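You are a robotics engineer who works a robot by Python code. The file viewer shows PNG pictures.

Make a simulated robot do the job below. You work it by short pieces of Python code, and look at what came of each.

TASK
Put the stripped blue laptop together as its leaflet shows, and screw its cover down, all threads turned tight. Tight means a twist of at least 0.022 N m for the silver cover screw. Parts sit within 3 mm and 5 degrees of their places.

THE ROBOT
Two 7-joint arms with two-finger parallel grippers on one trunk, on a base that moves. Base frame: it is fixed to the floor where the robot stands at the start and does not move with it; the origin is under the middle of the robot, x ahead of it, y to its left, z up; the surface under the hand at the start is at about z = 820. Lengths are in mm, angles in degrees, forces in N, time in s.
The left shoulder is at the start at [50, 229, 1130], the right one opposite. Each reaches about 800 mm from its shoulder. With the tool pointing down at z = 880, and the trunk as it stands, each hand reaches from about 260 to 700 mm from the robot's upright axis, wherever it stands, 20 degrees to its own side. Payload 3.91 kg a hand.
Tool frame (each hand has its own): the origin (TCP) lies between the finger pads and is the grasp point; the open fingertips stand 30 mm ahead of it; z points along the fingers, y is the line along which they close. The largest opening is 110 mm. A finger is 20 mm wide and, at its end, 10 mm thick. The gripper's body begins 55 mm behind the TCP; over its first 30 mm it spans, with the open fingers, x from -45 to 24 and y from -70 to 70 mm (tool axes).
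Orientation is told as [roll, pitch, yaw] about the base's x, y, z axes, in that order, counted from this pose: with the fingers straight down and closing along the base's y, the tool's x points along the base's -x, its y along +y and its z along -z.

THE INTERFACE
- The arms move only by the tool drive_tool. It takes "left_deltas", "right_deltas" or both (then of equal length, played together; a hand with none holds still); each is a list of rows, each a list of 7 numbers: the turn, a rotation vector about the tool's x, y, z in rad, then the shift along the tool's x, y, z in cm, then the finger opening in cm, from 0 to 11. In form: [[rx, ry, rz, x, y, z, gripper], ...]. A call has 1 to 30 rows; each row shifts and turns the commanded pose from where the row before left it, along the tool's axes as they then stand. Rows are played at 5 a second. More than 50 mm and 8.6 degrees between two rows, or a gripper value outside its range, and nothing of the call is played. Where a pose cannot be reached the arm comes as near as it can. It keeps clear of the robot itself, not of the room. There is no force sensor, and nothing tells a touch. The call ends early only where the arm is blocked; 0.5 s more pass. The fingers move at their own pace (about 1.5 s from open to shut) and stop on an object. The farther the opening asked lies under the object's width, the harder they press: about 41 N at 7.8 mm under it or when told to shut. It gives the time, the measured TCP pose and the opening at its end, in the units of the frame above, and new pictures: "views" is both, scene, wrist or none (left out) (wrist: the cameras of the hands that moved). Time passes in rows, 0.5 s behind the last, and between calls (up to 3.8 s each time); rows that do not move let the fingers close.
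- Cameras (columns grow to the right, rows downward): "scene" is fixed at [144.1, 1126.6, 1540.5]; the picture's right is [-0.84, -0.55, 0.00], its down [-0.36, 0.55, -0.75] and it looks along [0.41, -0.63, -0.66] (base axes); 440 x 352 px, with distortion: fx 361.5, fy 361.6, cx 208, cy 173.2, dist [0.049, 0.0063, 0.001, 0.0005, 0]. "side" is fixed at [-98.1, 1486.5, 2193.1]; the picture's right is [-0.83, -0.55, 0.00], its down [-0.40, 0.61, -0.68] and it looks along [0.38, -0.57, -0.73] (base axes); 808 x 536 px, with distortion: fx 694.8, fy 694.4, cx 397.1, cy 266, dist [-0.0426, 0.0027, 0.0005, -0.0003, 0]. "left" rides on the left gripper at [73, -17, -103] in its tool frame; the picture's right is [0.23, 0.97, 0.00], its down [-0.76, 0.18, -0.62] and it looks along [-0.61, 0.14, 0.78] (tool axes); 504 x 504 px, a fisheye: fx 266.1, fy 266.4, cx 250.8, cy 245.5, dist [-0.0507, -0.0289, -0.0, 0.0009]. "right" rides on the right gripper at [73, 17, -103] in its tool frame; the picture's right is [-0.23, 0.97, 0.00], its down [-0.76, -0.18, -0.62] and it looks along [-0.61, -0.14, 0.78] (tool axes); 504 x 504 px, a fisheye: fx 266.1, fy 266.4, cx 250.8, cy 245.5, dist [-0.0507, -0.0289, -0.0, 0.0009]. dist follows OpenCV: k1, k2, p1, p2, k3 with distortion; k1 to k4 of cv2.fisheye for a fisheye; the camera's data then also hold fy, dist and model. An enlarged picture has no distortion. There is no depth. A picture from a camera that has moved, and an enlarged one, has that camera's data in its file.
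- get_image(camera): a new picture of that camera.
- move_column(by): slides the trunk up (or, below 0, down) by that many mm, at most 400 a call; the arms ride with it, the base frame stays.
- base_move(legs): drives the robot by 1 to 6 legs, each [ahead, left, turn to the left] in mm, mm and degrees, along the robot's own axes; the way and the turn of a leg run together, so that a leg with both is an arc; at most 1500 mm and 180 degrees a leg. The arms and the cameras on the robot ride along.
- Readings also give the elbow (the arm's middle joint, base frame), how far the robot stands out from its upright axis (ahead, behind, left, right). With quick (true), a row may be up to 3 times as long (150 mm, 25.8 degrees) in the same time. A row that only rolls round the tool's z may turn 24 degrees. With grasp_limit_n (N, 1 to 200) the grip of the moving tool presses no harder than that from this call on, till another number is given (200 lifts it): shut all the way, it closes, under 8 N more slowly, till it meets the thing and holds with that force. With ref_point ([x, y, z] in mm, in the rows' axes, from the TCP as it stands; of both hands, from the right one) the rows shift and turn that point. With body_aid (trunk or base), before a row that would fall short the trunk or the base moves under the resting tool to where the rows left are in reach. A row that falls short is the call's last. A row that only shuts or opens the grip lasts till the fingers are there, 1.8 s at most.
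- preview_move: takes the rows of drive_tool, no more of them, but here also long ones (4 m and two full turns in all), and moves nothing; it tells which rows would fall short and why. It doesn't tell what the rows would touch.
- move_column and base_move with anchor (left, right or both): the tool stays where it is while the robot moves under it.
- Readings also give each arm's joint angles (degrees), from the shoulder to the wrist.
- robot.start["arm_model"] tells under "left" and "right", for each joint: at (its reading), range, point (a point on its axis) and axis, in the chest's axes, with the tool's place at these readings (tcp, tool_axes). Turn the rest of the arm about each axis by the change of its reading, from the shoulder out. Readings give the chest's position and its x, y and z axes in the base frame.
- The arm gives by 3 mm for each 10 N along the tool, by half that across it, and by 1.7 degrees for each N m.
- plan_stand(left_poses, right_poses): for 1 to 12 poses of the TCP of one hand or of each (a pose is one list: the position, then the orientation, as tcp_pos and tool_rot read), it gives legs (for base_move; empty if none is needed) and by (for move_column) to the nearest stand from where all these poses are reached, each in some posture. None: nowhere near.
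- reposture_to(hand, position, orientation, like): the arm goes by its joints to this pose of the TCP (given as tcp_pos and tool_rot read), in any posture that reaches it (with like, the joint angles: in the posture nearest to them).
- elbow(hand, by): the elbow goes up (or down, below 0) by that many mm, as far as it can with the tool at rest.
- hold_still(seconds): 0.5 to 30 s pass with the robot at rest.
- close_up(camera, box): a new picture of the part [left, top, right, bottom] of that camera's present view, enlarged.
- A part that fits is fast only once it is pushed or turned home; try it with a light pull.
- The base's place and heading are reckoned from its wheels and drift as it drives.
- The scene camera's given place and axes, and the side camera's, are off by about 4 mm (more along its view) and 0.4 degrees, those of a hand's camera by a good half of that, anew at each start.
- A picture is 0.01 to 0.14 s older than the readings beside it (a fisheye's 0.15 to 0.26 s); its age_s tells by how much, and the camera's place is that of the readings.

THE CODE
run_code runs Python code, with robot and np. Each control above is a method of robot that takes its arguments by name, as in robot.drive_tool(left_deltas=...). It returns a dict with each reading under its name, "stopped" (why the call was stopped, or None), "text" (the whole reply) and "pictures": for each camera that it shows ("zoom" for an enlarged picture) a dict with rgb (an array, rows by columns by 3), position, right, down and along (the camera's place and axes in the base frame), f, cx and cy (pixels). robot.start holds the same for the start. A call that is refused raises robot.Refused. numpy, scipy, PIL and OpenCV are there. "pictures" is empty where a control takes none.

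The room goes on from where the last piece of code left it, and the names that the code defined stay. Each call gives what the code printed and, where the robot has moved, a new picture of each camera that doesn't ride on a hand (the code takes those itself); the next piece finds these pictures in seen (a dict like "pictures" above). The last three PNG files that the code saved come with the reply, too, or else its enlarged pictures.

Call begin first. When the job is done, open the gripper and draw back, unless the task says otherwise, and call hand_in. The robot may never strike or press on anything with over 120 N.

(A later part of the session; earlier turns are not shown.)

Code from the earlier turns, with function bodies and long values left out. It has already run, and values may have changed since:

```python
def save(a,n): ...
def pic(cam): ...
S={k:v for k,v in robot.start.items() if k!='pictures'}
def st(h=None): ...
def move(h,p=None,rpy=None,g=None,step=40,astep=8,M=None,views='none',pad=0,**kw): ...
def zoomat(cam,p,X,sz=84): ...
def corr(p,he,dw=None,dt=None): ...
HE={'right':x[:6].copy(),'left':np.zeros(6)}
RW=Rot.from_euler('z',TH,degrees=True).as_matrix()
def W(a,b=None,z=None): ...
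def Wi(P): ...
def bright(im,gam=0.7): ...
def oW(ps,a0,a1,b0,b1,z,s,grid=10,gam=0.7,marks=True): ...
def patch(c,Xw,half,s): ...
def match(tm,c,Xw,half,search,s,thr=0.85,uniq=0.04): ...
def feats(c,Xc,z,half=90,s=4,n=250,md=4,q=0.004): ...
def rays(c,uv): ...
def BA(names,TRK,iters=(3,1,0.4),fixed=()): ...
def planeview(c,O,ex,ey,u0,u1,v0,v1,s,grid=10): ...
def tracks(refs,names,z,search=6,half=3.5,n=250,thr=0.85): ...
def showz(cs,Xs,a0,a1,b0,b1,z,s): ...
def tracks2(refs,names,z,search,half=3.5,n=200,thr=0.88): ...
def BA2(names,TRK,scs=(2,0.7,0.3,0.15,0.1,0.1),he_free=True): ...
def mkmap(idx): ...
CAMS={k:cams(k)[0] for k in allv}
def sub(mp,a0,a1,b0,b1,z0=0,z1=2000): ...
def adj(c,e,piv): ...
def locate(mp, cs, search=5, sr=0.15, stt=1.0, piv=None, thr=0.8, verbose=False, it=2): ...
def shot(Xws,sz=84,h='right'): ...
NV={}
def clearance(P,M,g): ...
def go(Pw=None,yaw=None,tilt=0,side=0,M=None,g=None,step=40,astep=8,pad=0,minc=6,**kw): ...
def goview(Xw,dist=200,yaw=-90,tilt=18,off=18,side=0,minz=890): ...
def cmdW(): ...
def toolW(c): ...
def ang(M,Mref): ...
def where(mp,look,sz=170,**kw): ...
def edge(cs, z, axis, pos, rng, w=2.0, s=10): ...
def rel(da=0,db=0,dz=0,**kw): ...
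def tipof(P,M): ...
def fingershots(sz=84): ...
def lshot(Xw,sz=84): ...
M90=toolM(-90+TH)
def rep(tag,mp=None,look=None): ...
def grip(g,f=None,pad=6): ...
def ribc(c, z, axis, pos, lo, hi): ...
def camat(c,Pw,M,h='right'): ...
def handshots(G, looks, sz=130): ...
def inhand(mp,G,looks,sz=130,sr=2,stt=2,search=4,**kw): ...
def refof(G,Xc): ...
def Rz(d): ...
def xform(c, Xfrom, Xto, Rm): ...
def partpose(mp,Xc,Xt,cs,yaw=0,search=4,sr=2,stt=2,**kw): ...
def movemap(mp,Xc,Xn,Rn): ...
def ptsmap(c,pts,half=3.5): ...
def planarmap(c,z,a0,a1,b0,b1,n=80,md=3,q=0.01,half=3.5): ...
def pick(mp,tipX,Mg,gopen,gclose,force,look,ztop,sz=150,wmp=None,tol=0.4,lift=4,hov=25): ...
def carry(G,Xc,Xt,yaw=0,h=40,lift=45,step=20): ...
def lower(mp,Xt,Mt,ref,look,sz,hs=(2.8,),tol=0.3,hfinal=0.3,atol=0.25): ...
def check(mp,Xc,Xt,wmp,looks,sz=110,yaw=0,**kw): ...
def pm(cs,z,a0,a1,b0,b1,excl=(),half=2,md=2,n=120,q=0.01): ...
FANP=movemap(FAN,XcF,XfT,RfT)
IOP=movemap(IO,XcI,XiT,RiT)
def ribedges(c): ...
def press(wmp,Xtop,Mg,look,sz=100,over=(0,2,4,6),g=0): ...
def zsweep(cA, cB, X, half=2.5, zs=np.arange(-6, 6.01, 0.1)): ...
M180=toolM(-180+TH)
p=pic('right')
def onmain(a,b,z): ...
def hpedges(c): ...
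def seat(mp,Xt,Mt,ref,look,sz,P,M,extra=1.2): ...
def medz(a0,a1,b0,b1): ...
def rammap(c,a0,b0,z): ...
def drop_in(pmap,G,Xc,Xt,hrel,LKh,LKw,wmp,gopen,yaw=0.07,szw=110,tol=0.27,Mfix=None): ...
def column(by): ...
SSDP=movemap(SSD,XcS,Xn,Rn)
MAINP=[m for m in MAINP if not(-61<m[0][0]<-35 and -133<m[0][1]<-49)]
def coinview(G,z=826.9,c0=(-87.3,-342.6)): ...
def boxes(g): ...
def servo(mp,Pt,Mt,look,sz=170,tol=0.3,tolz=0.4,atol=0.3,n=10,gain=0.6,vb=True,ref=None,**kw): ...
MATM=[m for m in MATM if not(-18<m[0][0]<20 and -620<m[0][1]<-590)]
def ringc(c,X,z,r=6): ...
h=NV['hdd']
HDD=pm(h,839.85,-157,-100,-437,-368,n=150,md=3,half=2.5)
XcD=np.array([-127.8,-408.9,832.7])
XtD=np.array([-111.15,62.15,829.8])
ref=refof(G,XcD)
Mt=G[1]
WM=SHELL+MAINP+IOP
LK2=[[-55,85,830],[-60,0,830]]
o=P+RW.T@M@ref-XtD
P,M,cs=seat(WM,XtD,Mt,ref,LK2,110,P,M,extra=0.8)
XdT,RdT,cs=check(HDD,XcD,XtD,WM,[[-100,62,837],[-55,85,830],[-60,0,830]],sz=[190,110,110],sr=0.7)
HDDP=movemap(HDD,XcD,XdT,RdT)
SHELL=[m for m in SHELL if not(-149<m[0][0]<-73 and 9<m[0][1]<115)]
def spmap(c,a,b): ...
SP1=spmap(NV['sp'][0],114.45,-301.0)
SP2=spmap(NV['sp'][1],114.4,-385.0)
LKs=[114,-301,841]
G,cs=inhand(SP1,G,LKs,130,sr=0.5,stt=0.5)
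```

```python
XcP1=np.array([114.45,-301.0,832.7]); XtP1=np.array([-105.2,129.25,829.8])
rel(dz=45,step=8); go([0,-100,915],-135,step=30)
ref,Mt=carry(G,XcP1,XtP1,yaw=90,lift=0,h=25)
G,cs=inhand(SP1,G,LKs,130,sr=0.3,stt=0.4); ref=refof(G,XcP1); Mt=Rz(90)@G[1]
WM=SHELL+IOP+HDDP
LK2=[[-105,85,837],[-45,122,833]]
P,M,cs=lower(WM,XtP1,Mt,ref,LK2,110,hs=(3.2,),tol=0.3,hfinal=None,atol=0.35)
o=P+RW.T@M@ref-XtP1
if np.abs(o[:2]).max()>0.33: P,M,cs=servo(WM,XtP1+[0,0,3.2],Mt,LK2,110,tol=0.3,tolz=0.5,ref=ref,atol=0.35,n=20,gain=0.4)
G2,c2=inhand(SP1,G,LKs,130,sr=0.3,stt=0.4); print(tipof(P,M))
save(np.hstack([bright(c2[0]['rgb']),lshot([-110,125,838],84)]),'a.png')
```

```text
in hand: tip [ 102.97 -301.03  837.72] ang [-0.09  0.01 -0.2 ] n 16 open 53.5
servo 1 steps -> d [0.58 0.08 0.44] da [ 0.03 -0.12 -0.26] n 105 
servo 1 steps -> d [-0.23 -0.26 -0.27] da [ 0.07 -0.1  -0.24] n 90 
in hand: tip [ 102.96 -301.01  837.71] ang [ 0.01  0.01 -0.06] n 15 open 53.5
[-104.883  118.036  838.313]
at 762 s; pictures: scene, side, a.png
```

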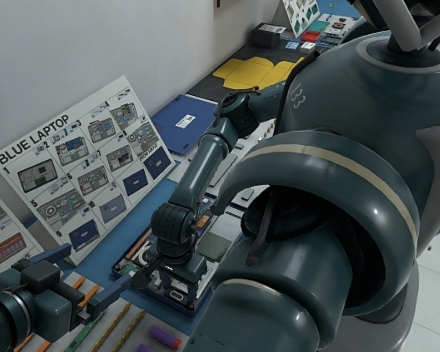

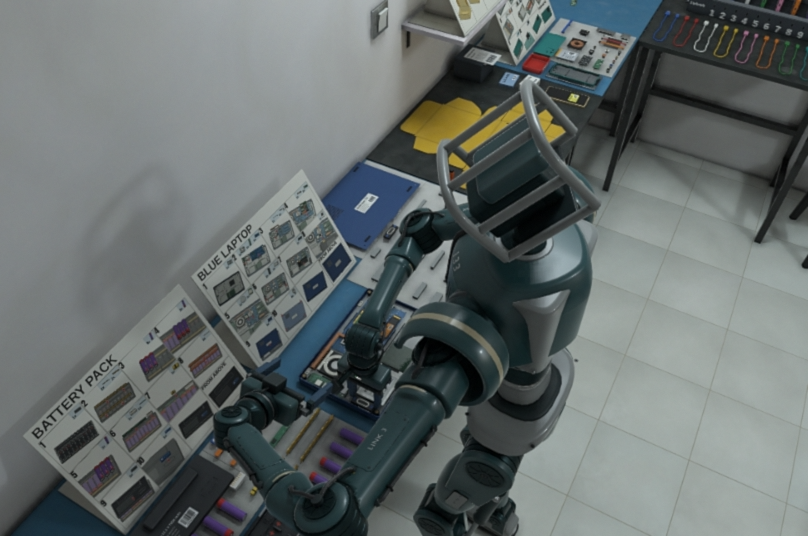

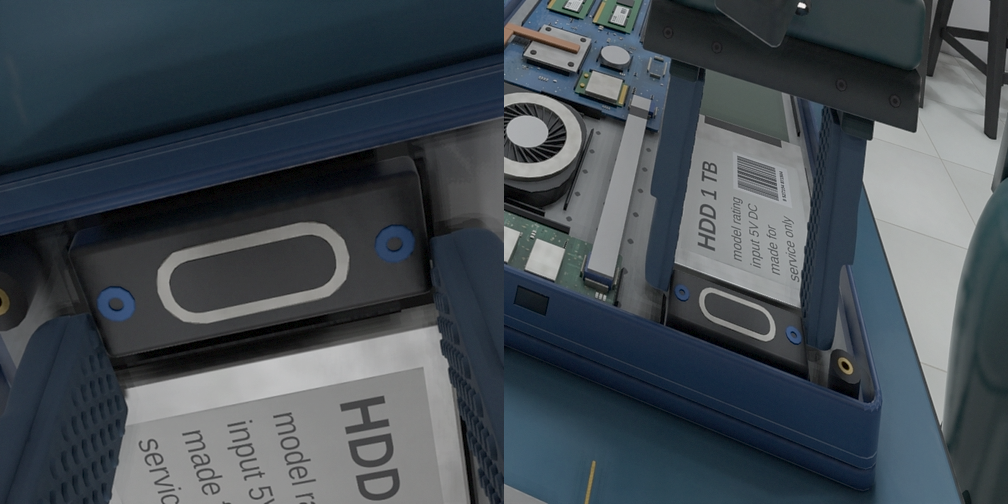

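```python
grip(57.5); rel(dz=40,step=6,pad=4)
Xn,Rn,cs=check(SP1,XcP1,XtP1,WM,[[-105,125,838],[-105,85,837],[-45,122,833]],sz=110,sr=1,yaw=90)
A=oW(cs[0],-150,-66,105,150,839,6,10)
go([-40,0,940],-120,step=35); go([100,-330,930],-180,step=35,g=62)
LKs=[114,-385,841]
G=pick(SP2,[125.9,-385.0,836.3],M180,62,46,14,LKs,841.7,sz=130,wmp=SP2)
G,cs=inhand(SP2,G,LKs,130,sr=0.5,stt=0.5)
save(np.hstack([A,bright(cs[0]['rgb'])]),'a.png')
```

```text
locate n 139 of 160 med 0.087 e [-0.06  0.18  0.12  0.37 -0.56 -0.01]
part at [-105.03  128.73  830.27] off [ 0.17 -0.52  0.47] ang [0.69 0.33 0.03] n 33
servo 1 steps -> d [ 0.27 -0.56  0.07] da [0.19 0.02 0.11] n 20 
servo 1 steps -> d [ 0.43 -0.46 -0.22] da [0.22 0.01 0.1 ] n 20 
servo 1 steps -> d [-0.25 -0.23  0.12] da [0.16 0.01 0.14] n 20 
grip 53.1
in hand: tip [ 126.19 -384.94  836.11] ang [ 0.2  -0.    0.46] n 20 open 53.1
at 781 s; pictures: scene, side, a.png
```

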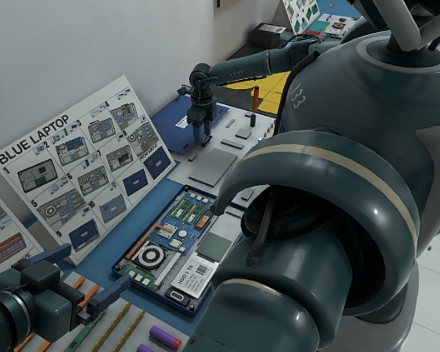

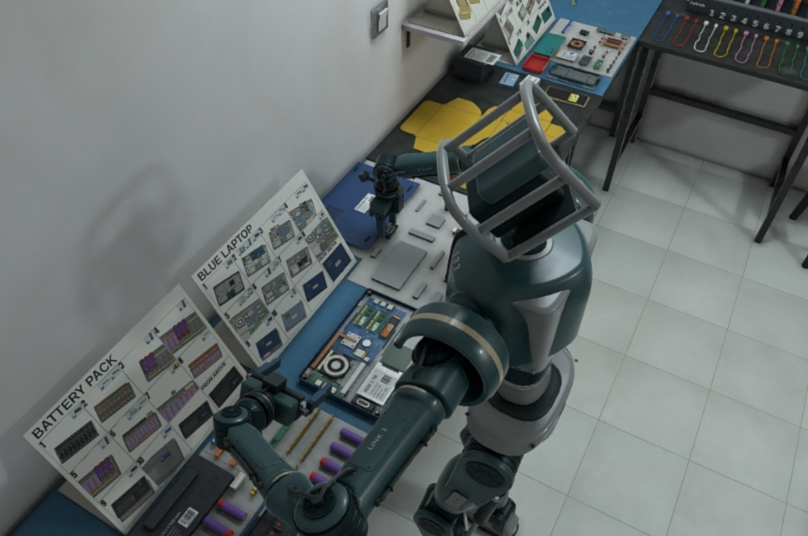

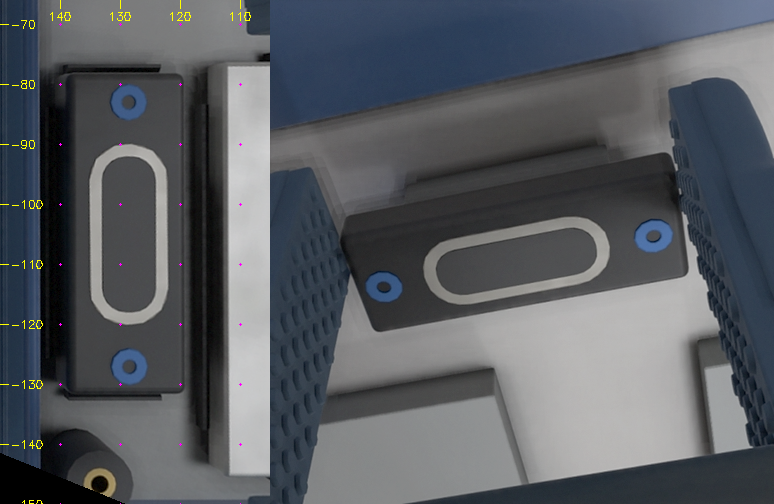

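```python
XcP2=np.array([114.4,-385.0,832.7]); XtP2=np.array([-105.2,-154.95,829.8])
rel(dz=45,step=8); go([0,-250,915],-135,step=30)
ref,Mt=carry(G,XcP2,XtP2,yaw=90,lift=0,h=25)
G,cs=inhand(SP2,G,LKs,130,sr=0.3,stt=0.4); ref=refof(G,XcP2); Mt=Rz(90)@G[1]
WM=SHELL+MAINP+SSDP
LK2=[[-55,-115,835],[-120,-100,830]]
P,M,cs=lower(WM,XtP2,Mt,ref,LK2,120,hs=(3.0,),tol=0.3,hfinal=None,atol=0.35)
o=P+RW.T@M@ref-XtP2
if np.abs(o[:2]).max()>0.33: P,M,cs=servo(WM,XtP2+[0,0,3.0],Mt,LK2,120,tol=0.3,tolz=0.5,ref=ref,atol=0.35,n=20,gain=0.4)
P,M,cs=seat(WM,XtP2+[0,0,0.4],Mt,ref,LK2,120,P,M,extra=0.6)
G2,c2=inhand(SP2,G,LKs,130,sr=0.3,stt=0.4); print(tipof(P,M))
save(np.hstack([bright(c2[0]['rgb']),lshot([-110,-150,838],84)]),'a.png')
```

```text
in hand: tip [ 126.13 -385.    836.08] ang [-0.16 -0.01  0.01] n 16 open 53.1
servo 2 steps -> d [ 0.03 -0.03 -0.35] da [ 0.03 -0.21  0.03] n 57 
servo 5 steps -> d [ 0.04 -0.26 -0.31] da [ 0.07 -0.11  0.05] n 37 
seat [0.08 0.03 1.32] [ 0.04 -0.2  -0.35] [-0.03  0.05 -0.  ]
in hand: tip [ 126.15 -385.01  836.13] ang [-0.08 -0.    0.06] n 17 open 53.1
[-105.151 -143.42   833.22 ]
at 798 s; pictures: scene, side, a.png
```

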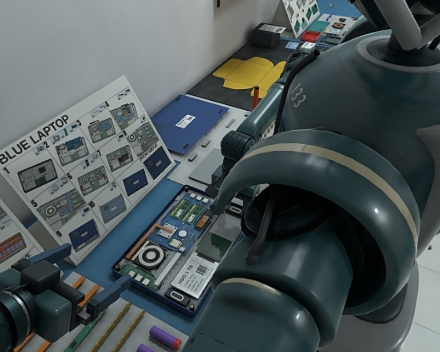

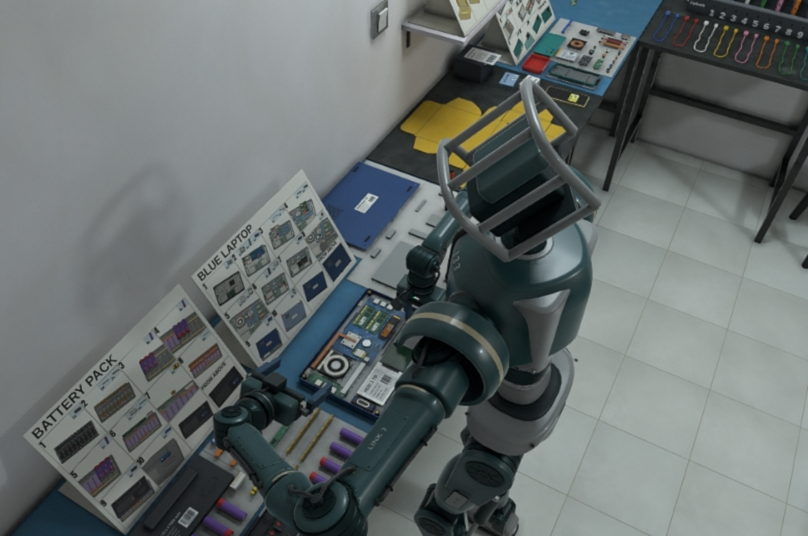

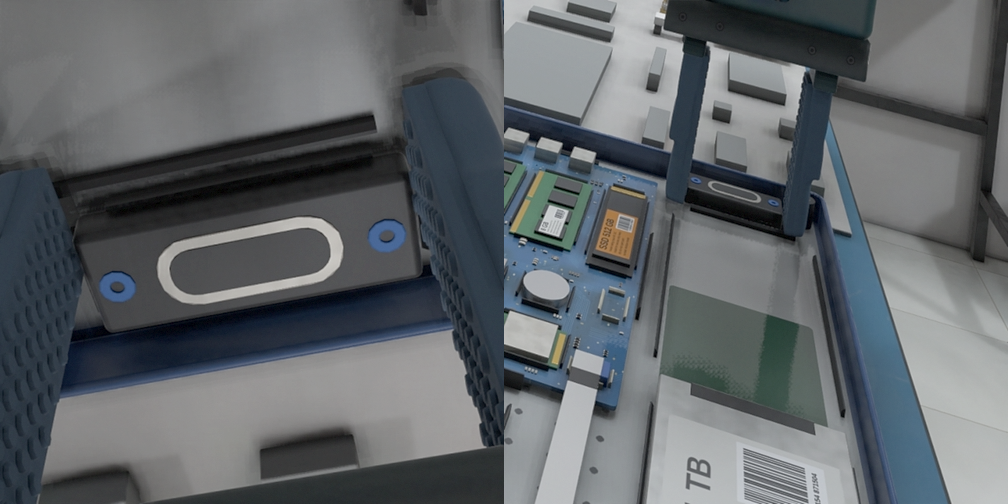

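```python
grip(58); rel(dz=40,step=6,pad=4)
Xn,Rn,cs=check(SP2,XcP2,XtP2,WM,[[-105,-150,838],[-55,-115,835],[-120,-100,830]],sz=110,sr=1,yaw=90)
goview([-111,-65,830],230,tilt=15,off=15); move('right',pad=2)
cs,n,e=locate(WM+HDDP,shot([[-111,-20,830],[-111,-110,830],[-60,-65,833]],130),verbose=True); NV['bay']=cs
save(oW(cs,-162,-40,-175,25,830.8,6.5,10),'a.png')
MATM=[m for m in MATM if not(-166<m[0][0]<-90 and -462<m[0][1]<-356) and not(100<m[0][0]<130 and -415<m[0][1]<-270)]
go([-110,-400,1000],-90,g=80,step=35)
goview([-110,-545,840],260,tilt=12,off=12); move('right',pad=2)
NV['bat'],n,e=locate(MATM,shot([[-127,-520,840],[-127,-595,840],[-52,-481,839]],[100,100,60]),verbose=True)
bt=NV['bat'][:2]; print(medz(-158,-118,-622,-540),medz(-108,-90,-532,-505))
print([edge(bt,839.6,0,-92,(b-15,b),1.5) for b in(-490,-610)],[edge(bt,839.6,0,-163.7,(b-15,b),1.5) for b in(-490,-610)],[edge(bt,839.6,1,-486,(a-15,a),2) for a in(-95,-145)],[edge(bt,839.6,1,-630,(a-15,a),2) for a in(-95,-145)])
save(oW(NV['bat'],-172,-28,-640,-465,839.6,6,10),'b.png')
```

```text
locate n 48 of 63 med 0.025 e [ 0.01  0.02  0.16  0.46 -0.82 -0.28]
part at [-105.15 -155.28  829.95] off [ 0.05 -0.33  0.15] ang [-0.04  0.45 -0.05] n 18
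locate n 187 of 237 med 0.034 e [-0.15  0.17  0.22  0.53  0.38  0.4 ]
locate n 94 of 95 med 0.035 e [-0.14  0.11  0.06  0.14  0.56  0.07]
(839.82, 55) (839.79, 4)
[np.float64(-91.94), np.float64(-91.82)] [np.float64(-163.57), np.float64(-163.56)] [np.float64(-487.18), np.float64(-487.2)] [np.float64(-630.75), np.float64(-630.83)]
at 809 s; pictures: scene, side, a.png, b.png
```

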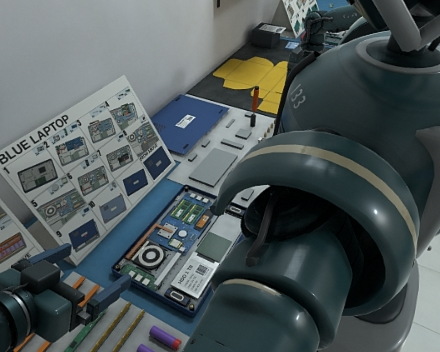

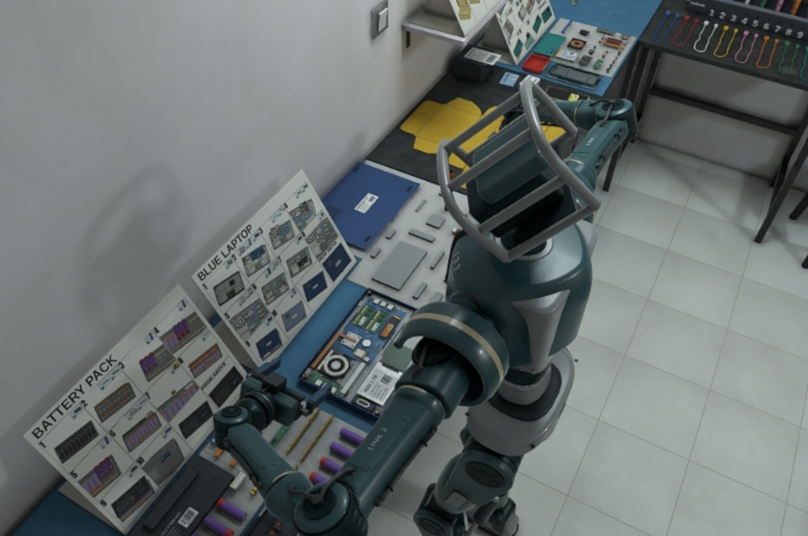

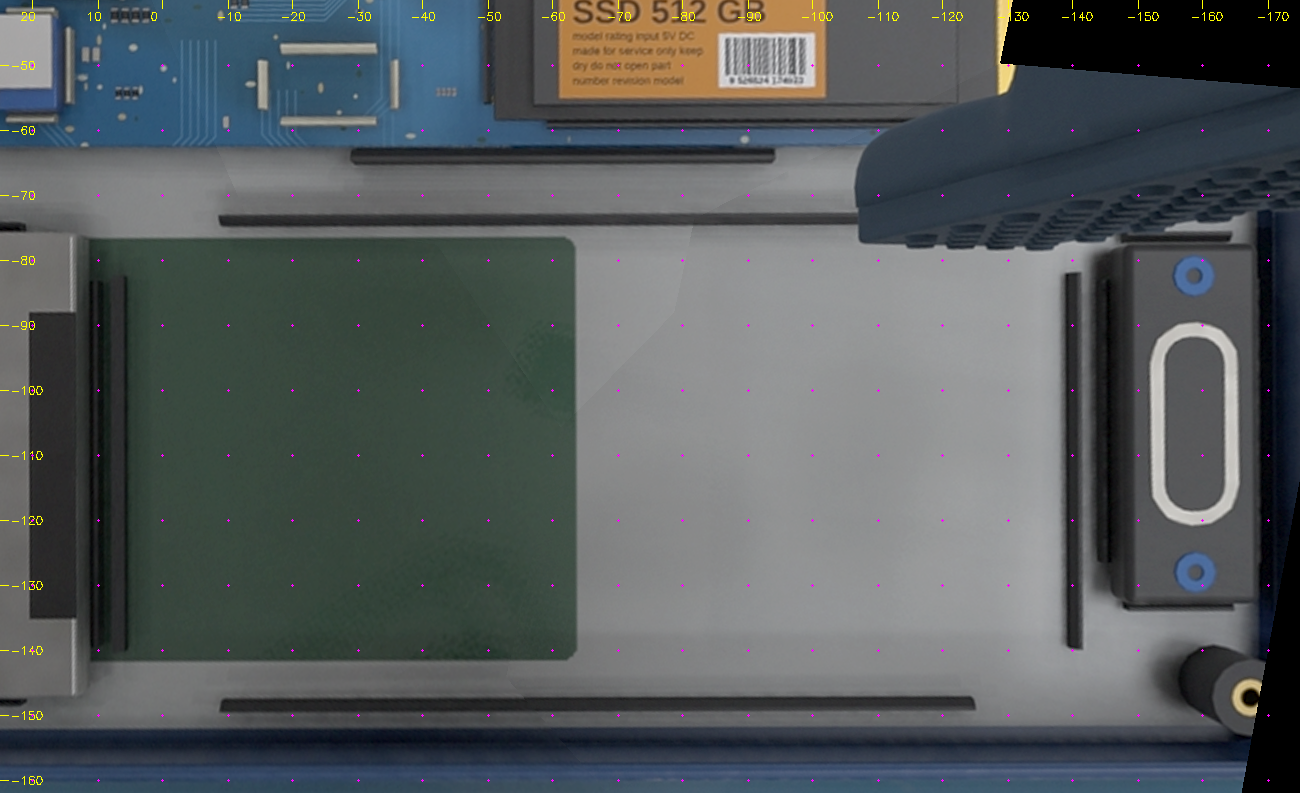

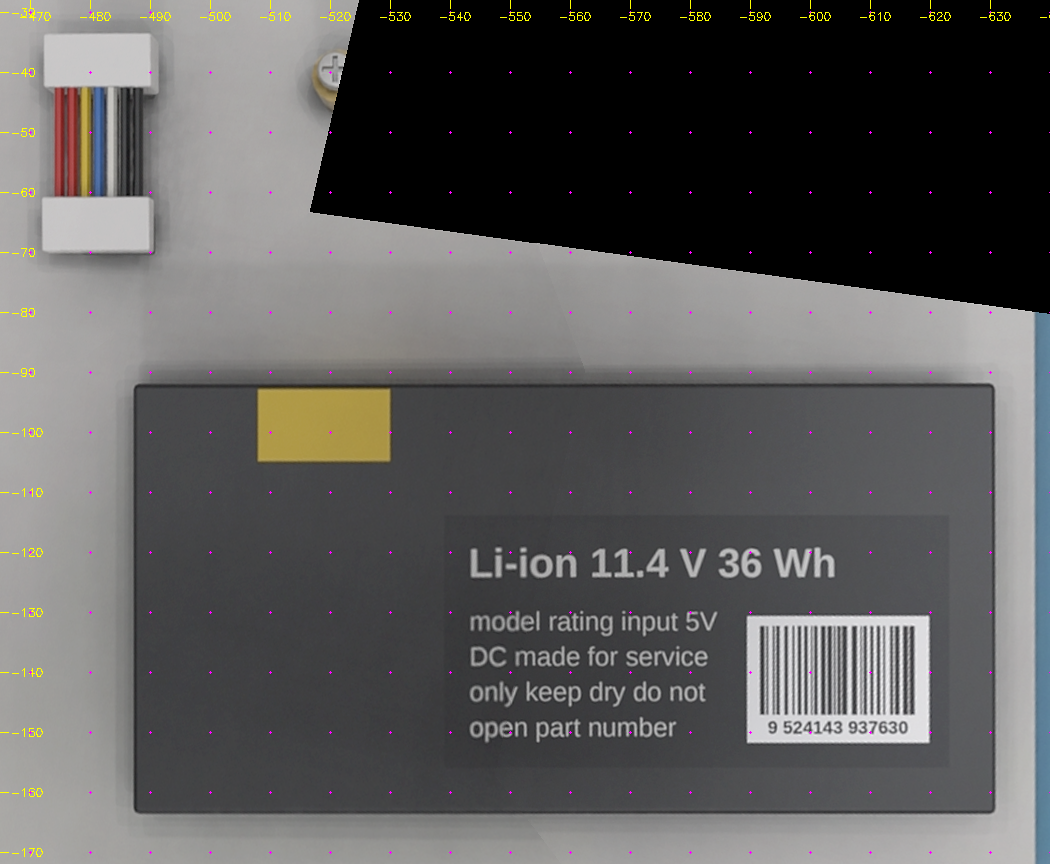

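```python
print(ribc(CAMS['s4'],830.8,1,7.3,-139,-82),ribc(CAMS['s3'],830.8,1,-139,-140,-82),edge(CAMS['s4'],830.8,1,-8.3,(-74.4,-73.6),1.5),edge(CAMS['s3'],830.8,1,-123.5,(-74.4,-73.6),1.5))
BAT=pm(bt,839.82,-155,-118,-621,-541,n=140,md=3,half=2.5)+ptsmap(bt[0],[[-92.8,-507.9,839.8],[-104.8,-507.9,839.8],[-104.8,-530,839.8],[-92.8,-530,839.8]],2.5)
go([-128,-559,930],-90,g=82,step=25)
LKb=[[-135,-560,840],[-105,-520,840]]
G=pick(BAT,[-127.72,-559.0,836.0],M90,82,62,35,LKb,840,sz=110)
G,cs=inhand(BAT,G,LKb,110,sr=0.5,stt=0.7)
rel(dz=6,step=2,pad=6); G,cs=inhand(BAT,G,LKb,110,sr=0.5,stt=0.7)
save(np.hstack([bright(c['rgb']) for c in cs]),'a.png')
```

```text
(np.float64(8.12), np.float64(-113.0), np.float64(54.4)) (np.float64(-138.95), np.float64(-111.4), np.float64(57.8)) -8.36 -123.53
servo 1 steps -> d [-0.73 -0.04 -0.14] da [-0.15 -0.28 -0.2 ] n 86 
servo 0 steps -> d [-0.29 -0.41  0.99] da [ 0.28 -0.06 -0.28] n 77 
servo 3 steps -> d [-0.33 -0.19  0.31] da [-0.17 -0.26  0.21] n 77 
grip 71.3
in hand: tip [-127.75 -558.94  835.64] ang [-0.07  0.02  0.03] n 73 open 71.3
in hand: tip [-127.75 -558.94  835.65] ang [0. 0. 0.] n 73 open 71.3
at 823 s; pictures: scene, side, a.png
```

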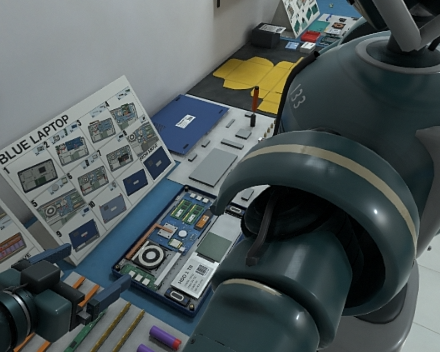

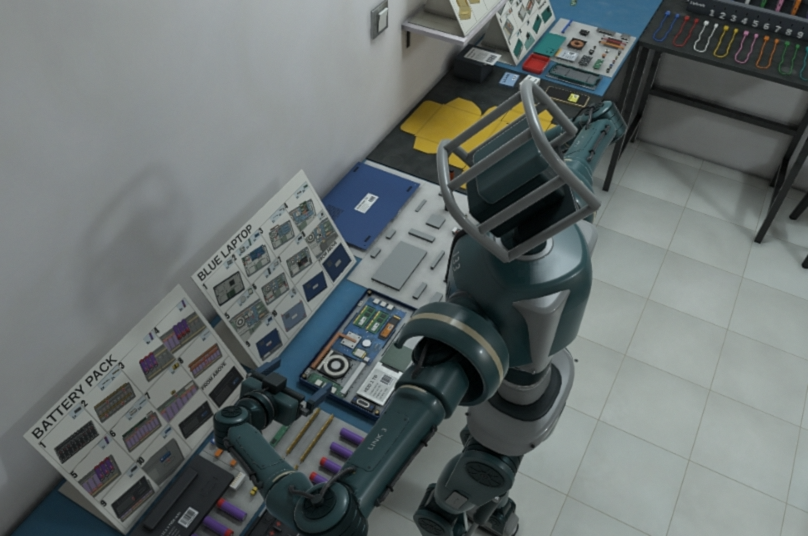

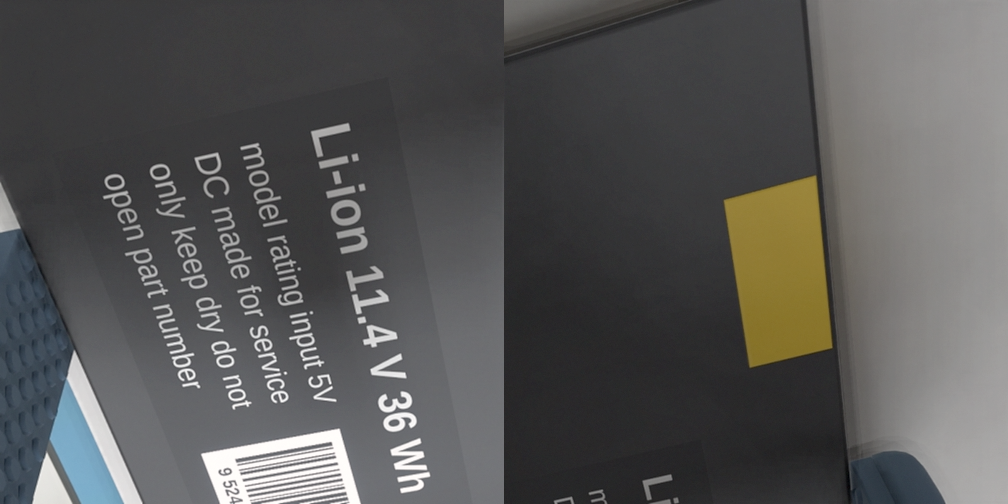

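```python
XcB=np.array([-127.72,-559.0,832.65]); XtB=np.array([-111.15,-65.92,829.8]); XtB0=XtB+[6.5,0,0]
ref,Mt=carry(G,XcB,XtB0,lift=45,h=25,step=15)
G,cs=inhand(BAT,G,LKb,110,sr=0.3,stt=0.5); ref=refof(G,XcB); Mt=G[1]
WM=SHELL+MAINP+HDDP
LK2=[[-45,-15,833],[-115,35,837]]
P,M,cs=lower(WM,XtB0,Mt,ref,LK2,110,hs=(3.1,),tol=(0.5,0.3),hfinal=None,atol=0.25)
G2,c2=inhand(BAT,G,LKb,110,sr=0.3,stt=0.5); print(tipof(P,M),P+RW.T@M@ref-XtB0)
c=[camat(q,P,M) for q in shot([[-110,5,832]],130)]
save(np.hstack([oW(c,-150,-66,-10,20,832.5,6,5),fingershots(90),lshot([-110,-60,838],100)]),'a.png')
```

```text
in hand: tip [-127.76 -558.96  835.65] ang [-0.02 -0.    0.  ] n 74 open 71.3
servo 1 steps -> d [-0.17  0.37 -0.11] da [-0.27 -0.12 -0.29] n 71 
servo 3 steps -> d [ 0.42 -0.03  0.04] da [0.02 0.19 0.2 ] n 46 
in hand: tip [-127.76 -558.99  835.61] ang [-0.05  0.01  0.  ] n 75 open 71.3
[-105.11   -65.843  835.857] [-0.419  0.033  3.059]
at 839 s; pictures: scene, side, a.png
```

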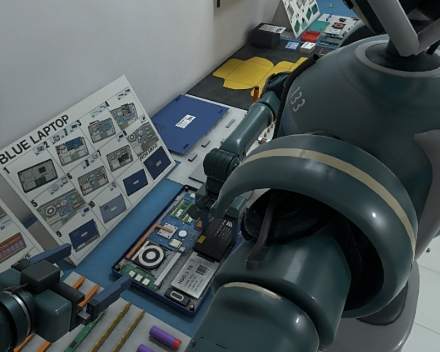

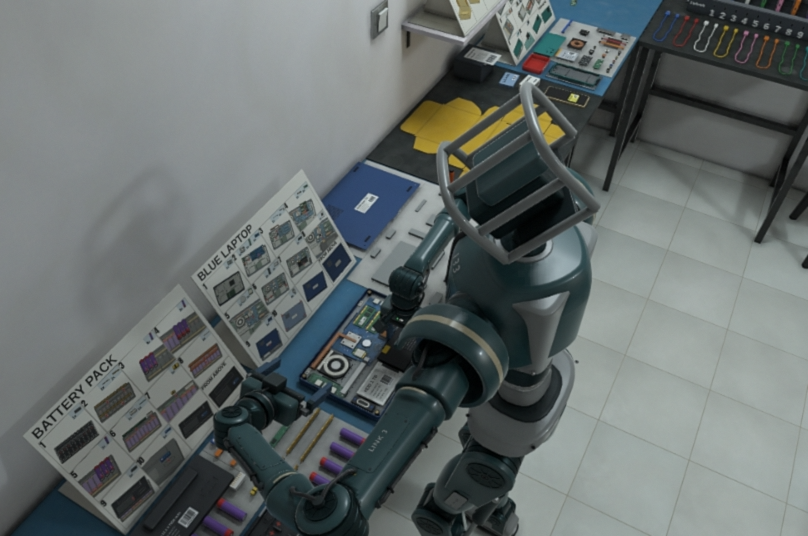

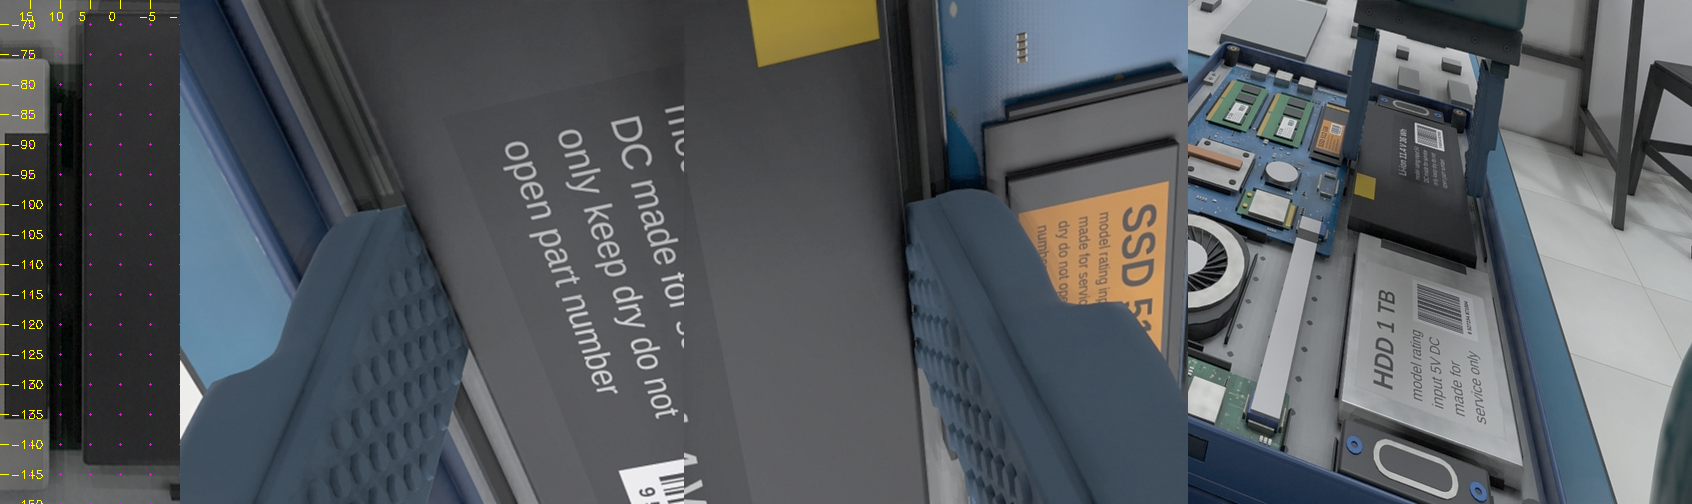

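```python
grip(75); rel(dz=25,step=5,pad=3)
Xn,Rn,cs=check(BAT,XcB,XtB0,WM,[[-110,-60,838]]+LK2,sz=110,sr=2)
grip(100)
rear=Xn[0]+36; print('rear edge',rear)
ac=rear+1.6-50
go(cmdW()+[ac-(-105.1),0,0],step=8,pad=3)
P,M,cs,k=where(WM,LK2,110); t=tipof(P,M); print(t)
P,M,cs=servo(WM,[ac,-66,t[2]],M90,LK2,110,tol=0.5,tolz=2,atol=0.3)
rel(dz=-(tipof(P,M)[2]-841),step=4,pad=3)
P,M,cs=servo(WM,[ac,-66,841],M90,LK2,110,tol=(0.4,0.8),tolz=0.8,atol=0.3)
save(np.hstack([fingershots(90),lshot([-110,-60,838],100)]),'a.png')
```

```text
locate n 72 of 105 med 0.059 e [ 0.08  0.12 -0.07 -0.47 -1.78  0.22]
part at [-104.75  -66.17  831.5 ] off [-0.1  -0.25  1.7 ] ang [ 0.31 -2.51 -0.03] n 71
rear edge -68.75266926514642
[-116.337  -65.822  860.615]
servo 2 steps -> d [-0.02  0.33 -0.03] da [ 0.04 -0.02 -0.11] n 55 
servo 1 steps -> d [ 0.4   0.44 -0.58] da [-0.16  0.25 -0.11] n 35
at 850 s; pictures: scene, side, a.png
```

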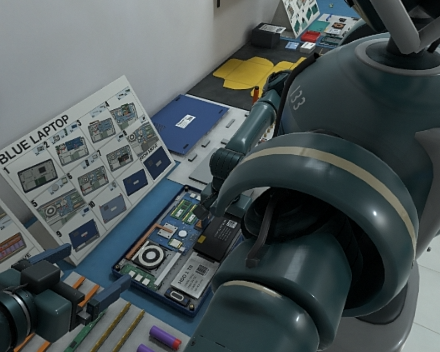

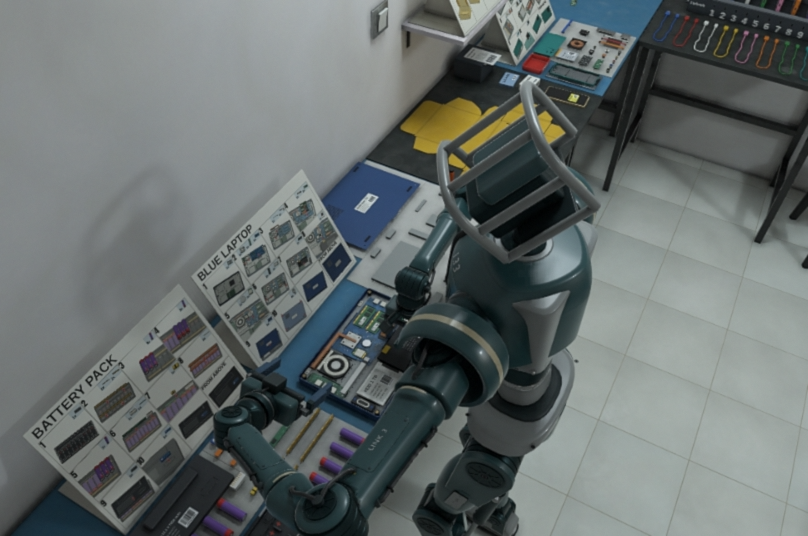

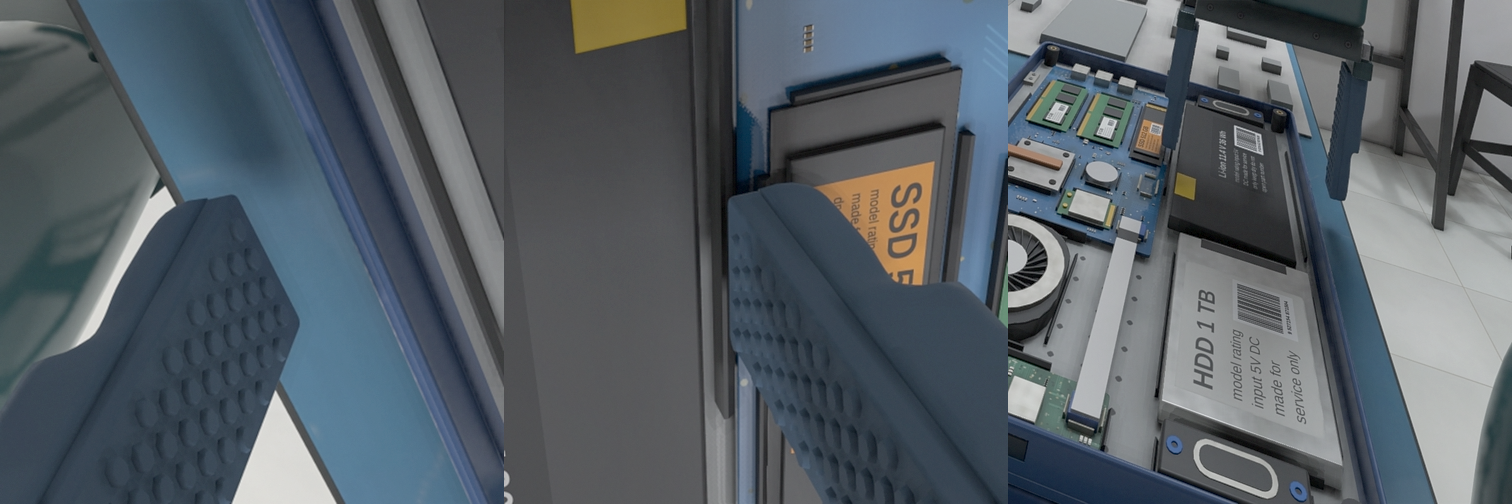

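```python
rel(dz=-(tipof(P,M)[2]-836.5),step=2,pad=3)
def batstate(Xg):
    cs,n,e=locate(WM,shot(LK2+[[-110,-62,838]],110)); P,M=toolW(cs[0]); print('finger face a',(tipof(P,M)[0]+S['right_opening']/2).round(2),'z',tipof(P,M)[2].round(2),end=' | ')
    return partpose(BAT,XcB,Xg,cs,search=5,sr=2)
Xg=Xn.copy()
for i in range(12):
    rem=Xg[0]-(-111.1)
    if rem<0.3: break
    rel(da=-min(2.0,max(0.45,rem*0.6)),step=0.7,pad=3); Xg,Rg=batstate(Xg)
print(Xg-XtB)
save(np.hstack([fingershots(90),lshot([-110,-60,838],100)]),'a.png')
```

```text
finger face a -68.82 z 835.4 | part at [-104.8   -66.14  831.59] off [-0.05  0.03  0.09] ang [ 0.2  -2.48 -0.04] n 59
finger face a -70.66 z 836.0 | part at [-106.37  -66.36  831.96] off [-1.57 -0.21  0.37] ang [-0.11 -2.19  0.13] n 60
finger face a -72.07 z 836.33 | part at [-107.88  -66.35  831.93] off [-1.51  0.01 -0.03] ang [-0.13 -2.03  0.15] n 59
finger face a -74.15 z 836.29 | part at [-109.94  -66.46  831.69] off [-2.06 -0.1  -0.24] ang [ 0.05 -2.09 -0.01] n 60
finger face a -75.59 z 836.46 | part at [-111.55  -66.44  830.49] off [-1.6   0.01 -1.2 ] ang [ 0.06  0.24 -0.07] n 57
[-0.397 -0.523  0.69 ]
at 857 s; pictures: scene, side, a.png
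```

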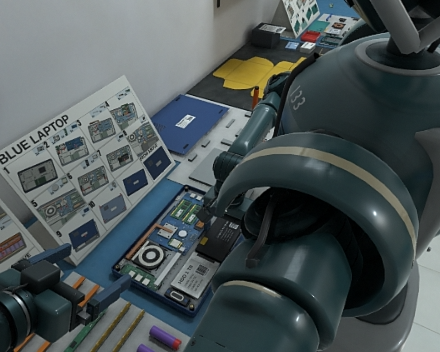

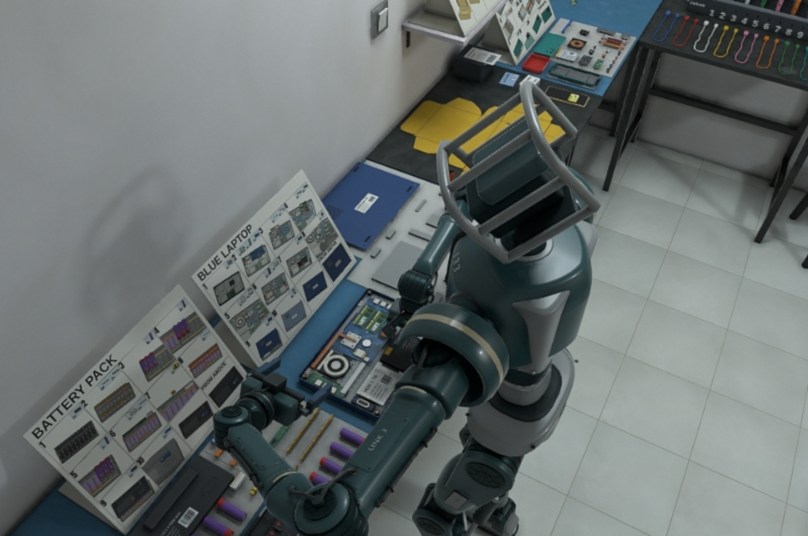

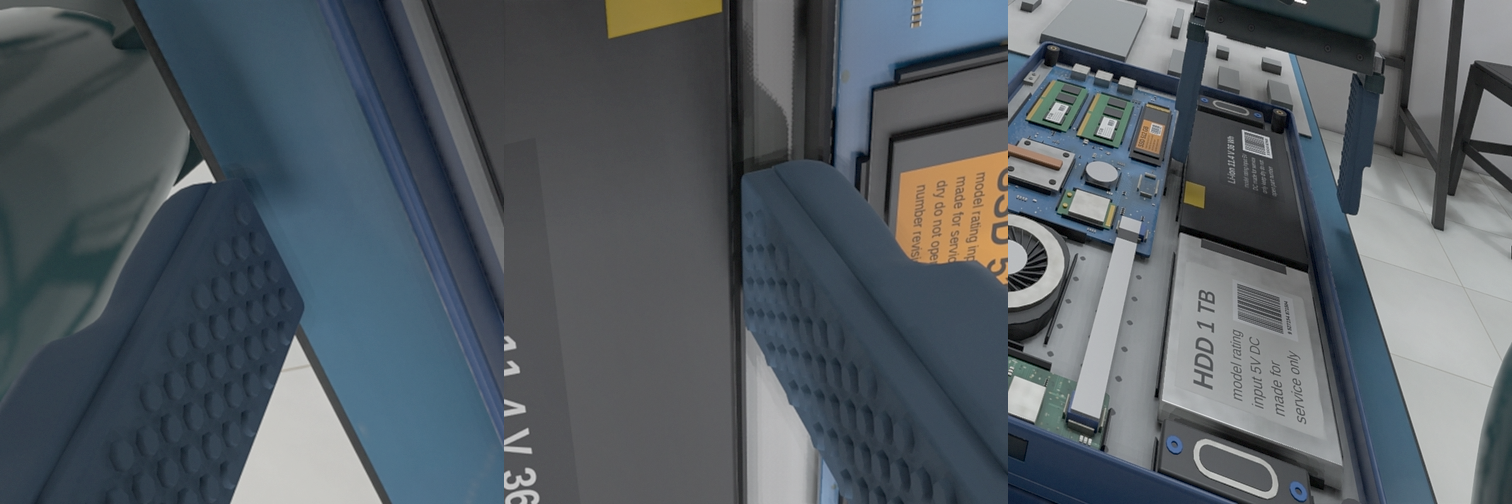

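```python
rel(da=2,pad=1); rel(dz=45,step=6,pad=4)
XbT,RbT,cs=check(BAT,XcB,XtB,WM,[[-110,-62,838]]+LK2,sz=110,sr=1)
BATP=movemap(BAT,XcB,XbT,RbT)
SHELL=[m for m in SHELL if not(-150<m[0][0]<-72 and -168<m[0][1]<10)]
MATM=[m for m in MATM if not(-166<m[0][0]<-90 and -633<m[0][1]<-484)]
print(len(MATM),[m[0].round(1) for m in MATM][:40])
go([-70,-350,960],g=40,step=35)
goview([-52,-481,838],200,tilt=10,off=10); move('right',pad=2)
p=pic('right'); L0=[corr(zoomat('right',p,W(X),s),HE['right']) for X,s in [([-52,-481,838],60),([-41,-560,840],110)]]
goview([-52,-481,838],180,tilt=-38,off=24,minz=880); move('right',pad=2); st('right')
L1=shot([[-52,-481,838],[-41,-560,840]],[60,110])
save(np.hstack([bright(c['rgb']) for c in (L0[0],L1[0],L1[1])]),'a.png')
```

```text
locate n 71 of 126 med 0.152 e [-0.08  0.35 -0.21  1.08 -0.51  1.2 ]
part at [-111.52  -66.45  830.59] off [-0.37 -0.53  0.79] ang [ 0.06  0.26 -0.04] n 72
12 [array([ -43.1, -485. ,  838.5]), array([ -43.1, -477. ,  838.6]), array([ -34.2, -473. ,  838.9]), array([ -43. , -484.9,  838.5]), array([ -43. , -477.1,  838.7]), array([ -69.1, -473. ,  840.2]), array([ -43. , -481.4,  838.6]), array([ -42.9, -477.4,  838.7]), array([ -41.5, -472.9,  838.9]), array([ -68.9, -489.6,  840. ]), array([ -68.9, -472.9,  840.3]), array([ -34.2, -489.2,  838.8])]
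Traceback (most recent call last):
  File "code95", line 9, in <module>
    goview([-52,-481,838],200,tilt=10,off=10); move('right',pad=2)
    ~~~~~~^^^^^^^^^^^^^^^^^^^^^^^^^^^^^^^^^^^
  File "code27", line 25, in goview
    go(Wi(P),M=M,pad=2)
    ~~^^^^^^^^^^^^^^^^^
  File "code27", line 19, in go
    c=clearance(p0+t*(P-p0),M0@Rot.from_rotvec(rv*t).as_matrix(),gg); assert min(c.values())>minc,(t,c)
                                                                             ^^^^^^^^^^^^^^^^^^^^
AssertionError: (np.float64(0.9583333333333333), {'driver': np.float64(4.110719066673838), 'leaf': 999})
at 863 s; pictures: scene, side, 2617_zoom.png, 2618_zoom.png, 2619_zoom.png
```

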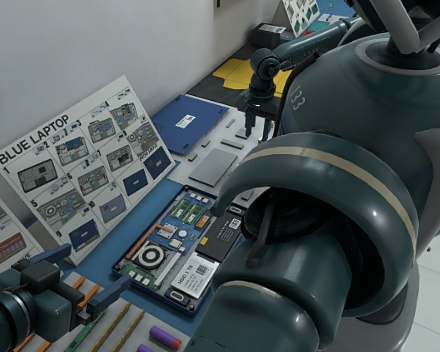

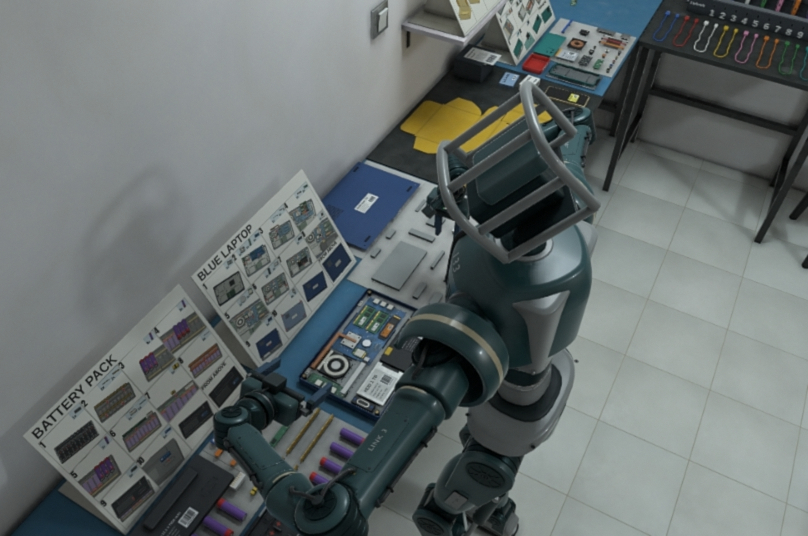

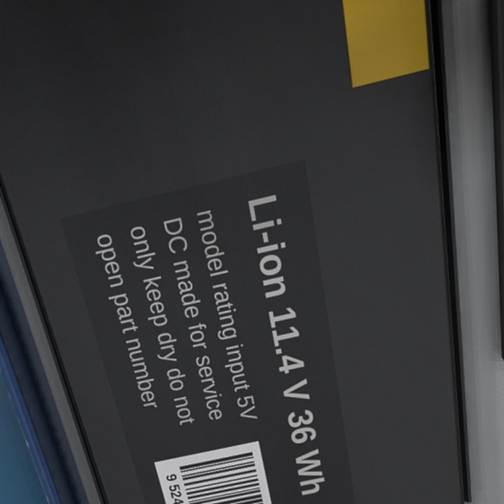

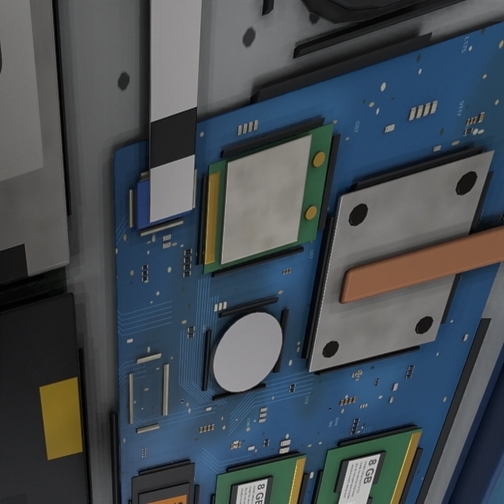

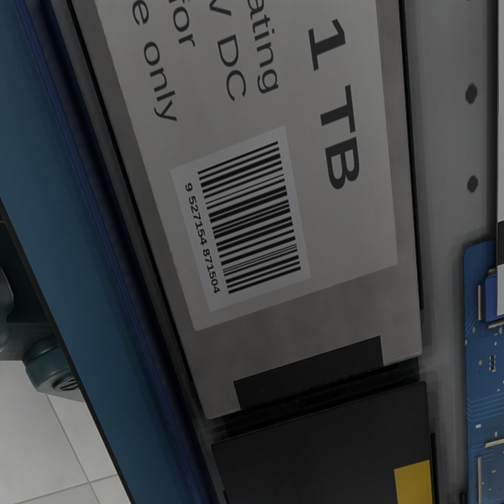

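```python
goview([-52,-481,838],180,tilt=-38,off=24,minz=880); move('right',pad=2); st('right')
L1,n,e=locate(MATM,shot([[-52,-481,838]],[60]),verbose=True,thr=0.6)
l0=NV['bat'][2]
A=planeview(L1[0],W(0,-472.2,0),RW@[1,0,0],np.array([0,0,-1.]),-76,-28,-852,-820,16,2)
B=oW(l0,-76,-28,-497,-465,839,16,2)
save(np.hstack([np.pad(A,((0,256),(0,0),(0,0))),B]),'a.png'); print(Wi(l0['position']))
```

```text
right [517.1, 251.7, 888.6] [-0.2, -37.8, -85.1] open 40.2 J [57.3, 67.1, -96.0, 110.5, -140.7, 92.1, -35.4] elb [337.5, 168.7, 1186.2]
t 865.0 base [152.2, 668.5, 2.6] chest [151.2, 668.9, 1265.4] out [405.0, 295.0, 596.0, 571.0]
locate n 9 of 10 med 0.031 e [-0.    0.01 -0.02 -0.76  0.11 -0.41]
[ -98.102 -547.49  1104.289]
at 865 s; pictures: scene, side, a.png
```

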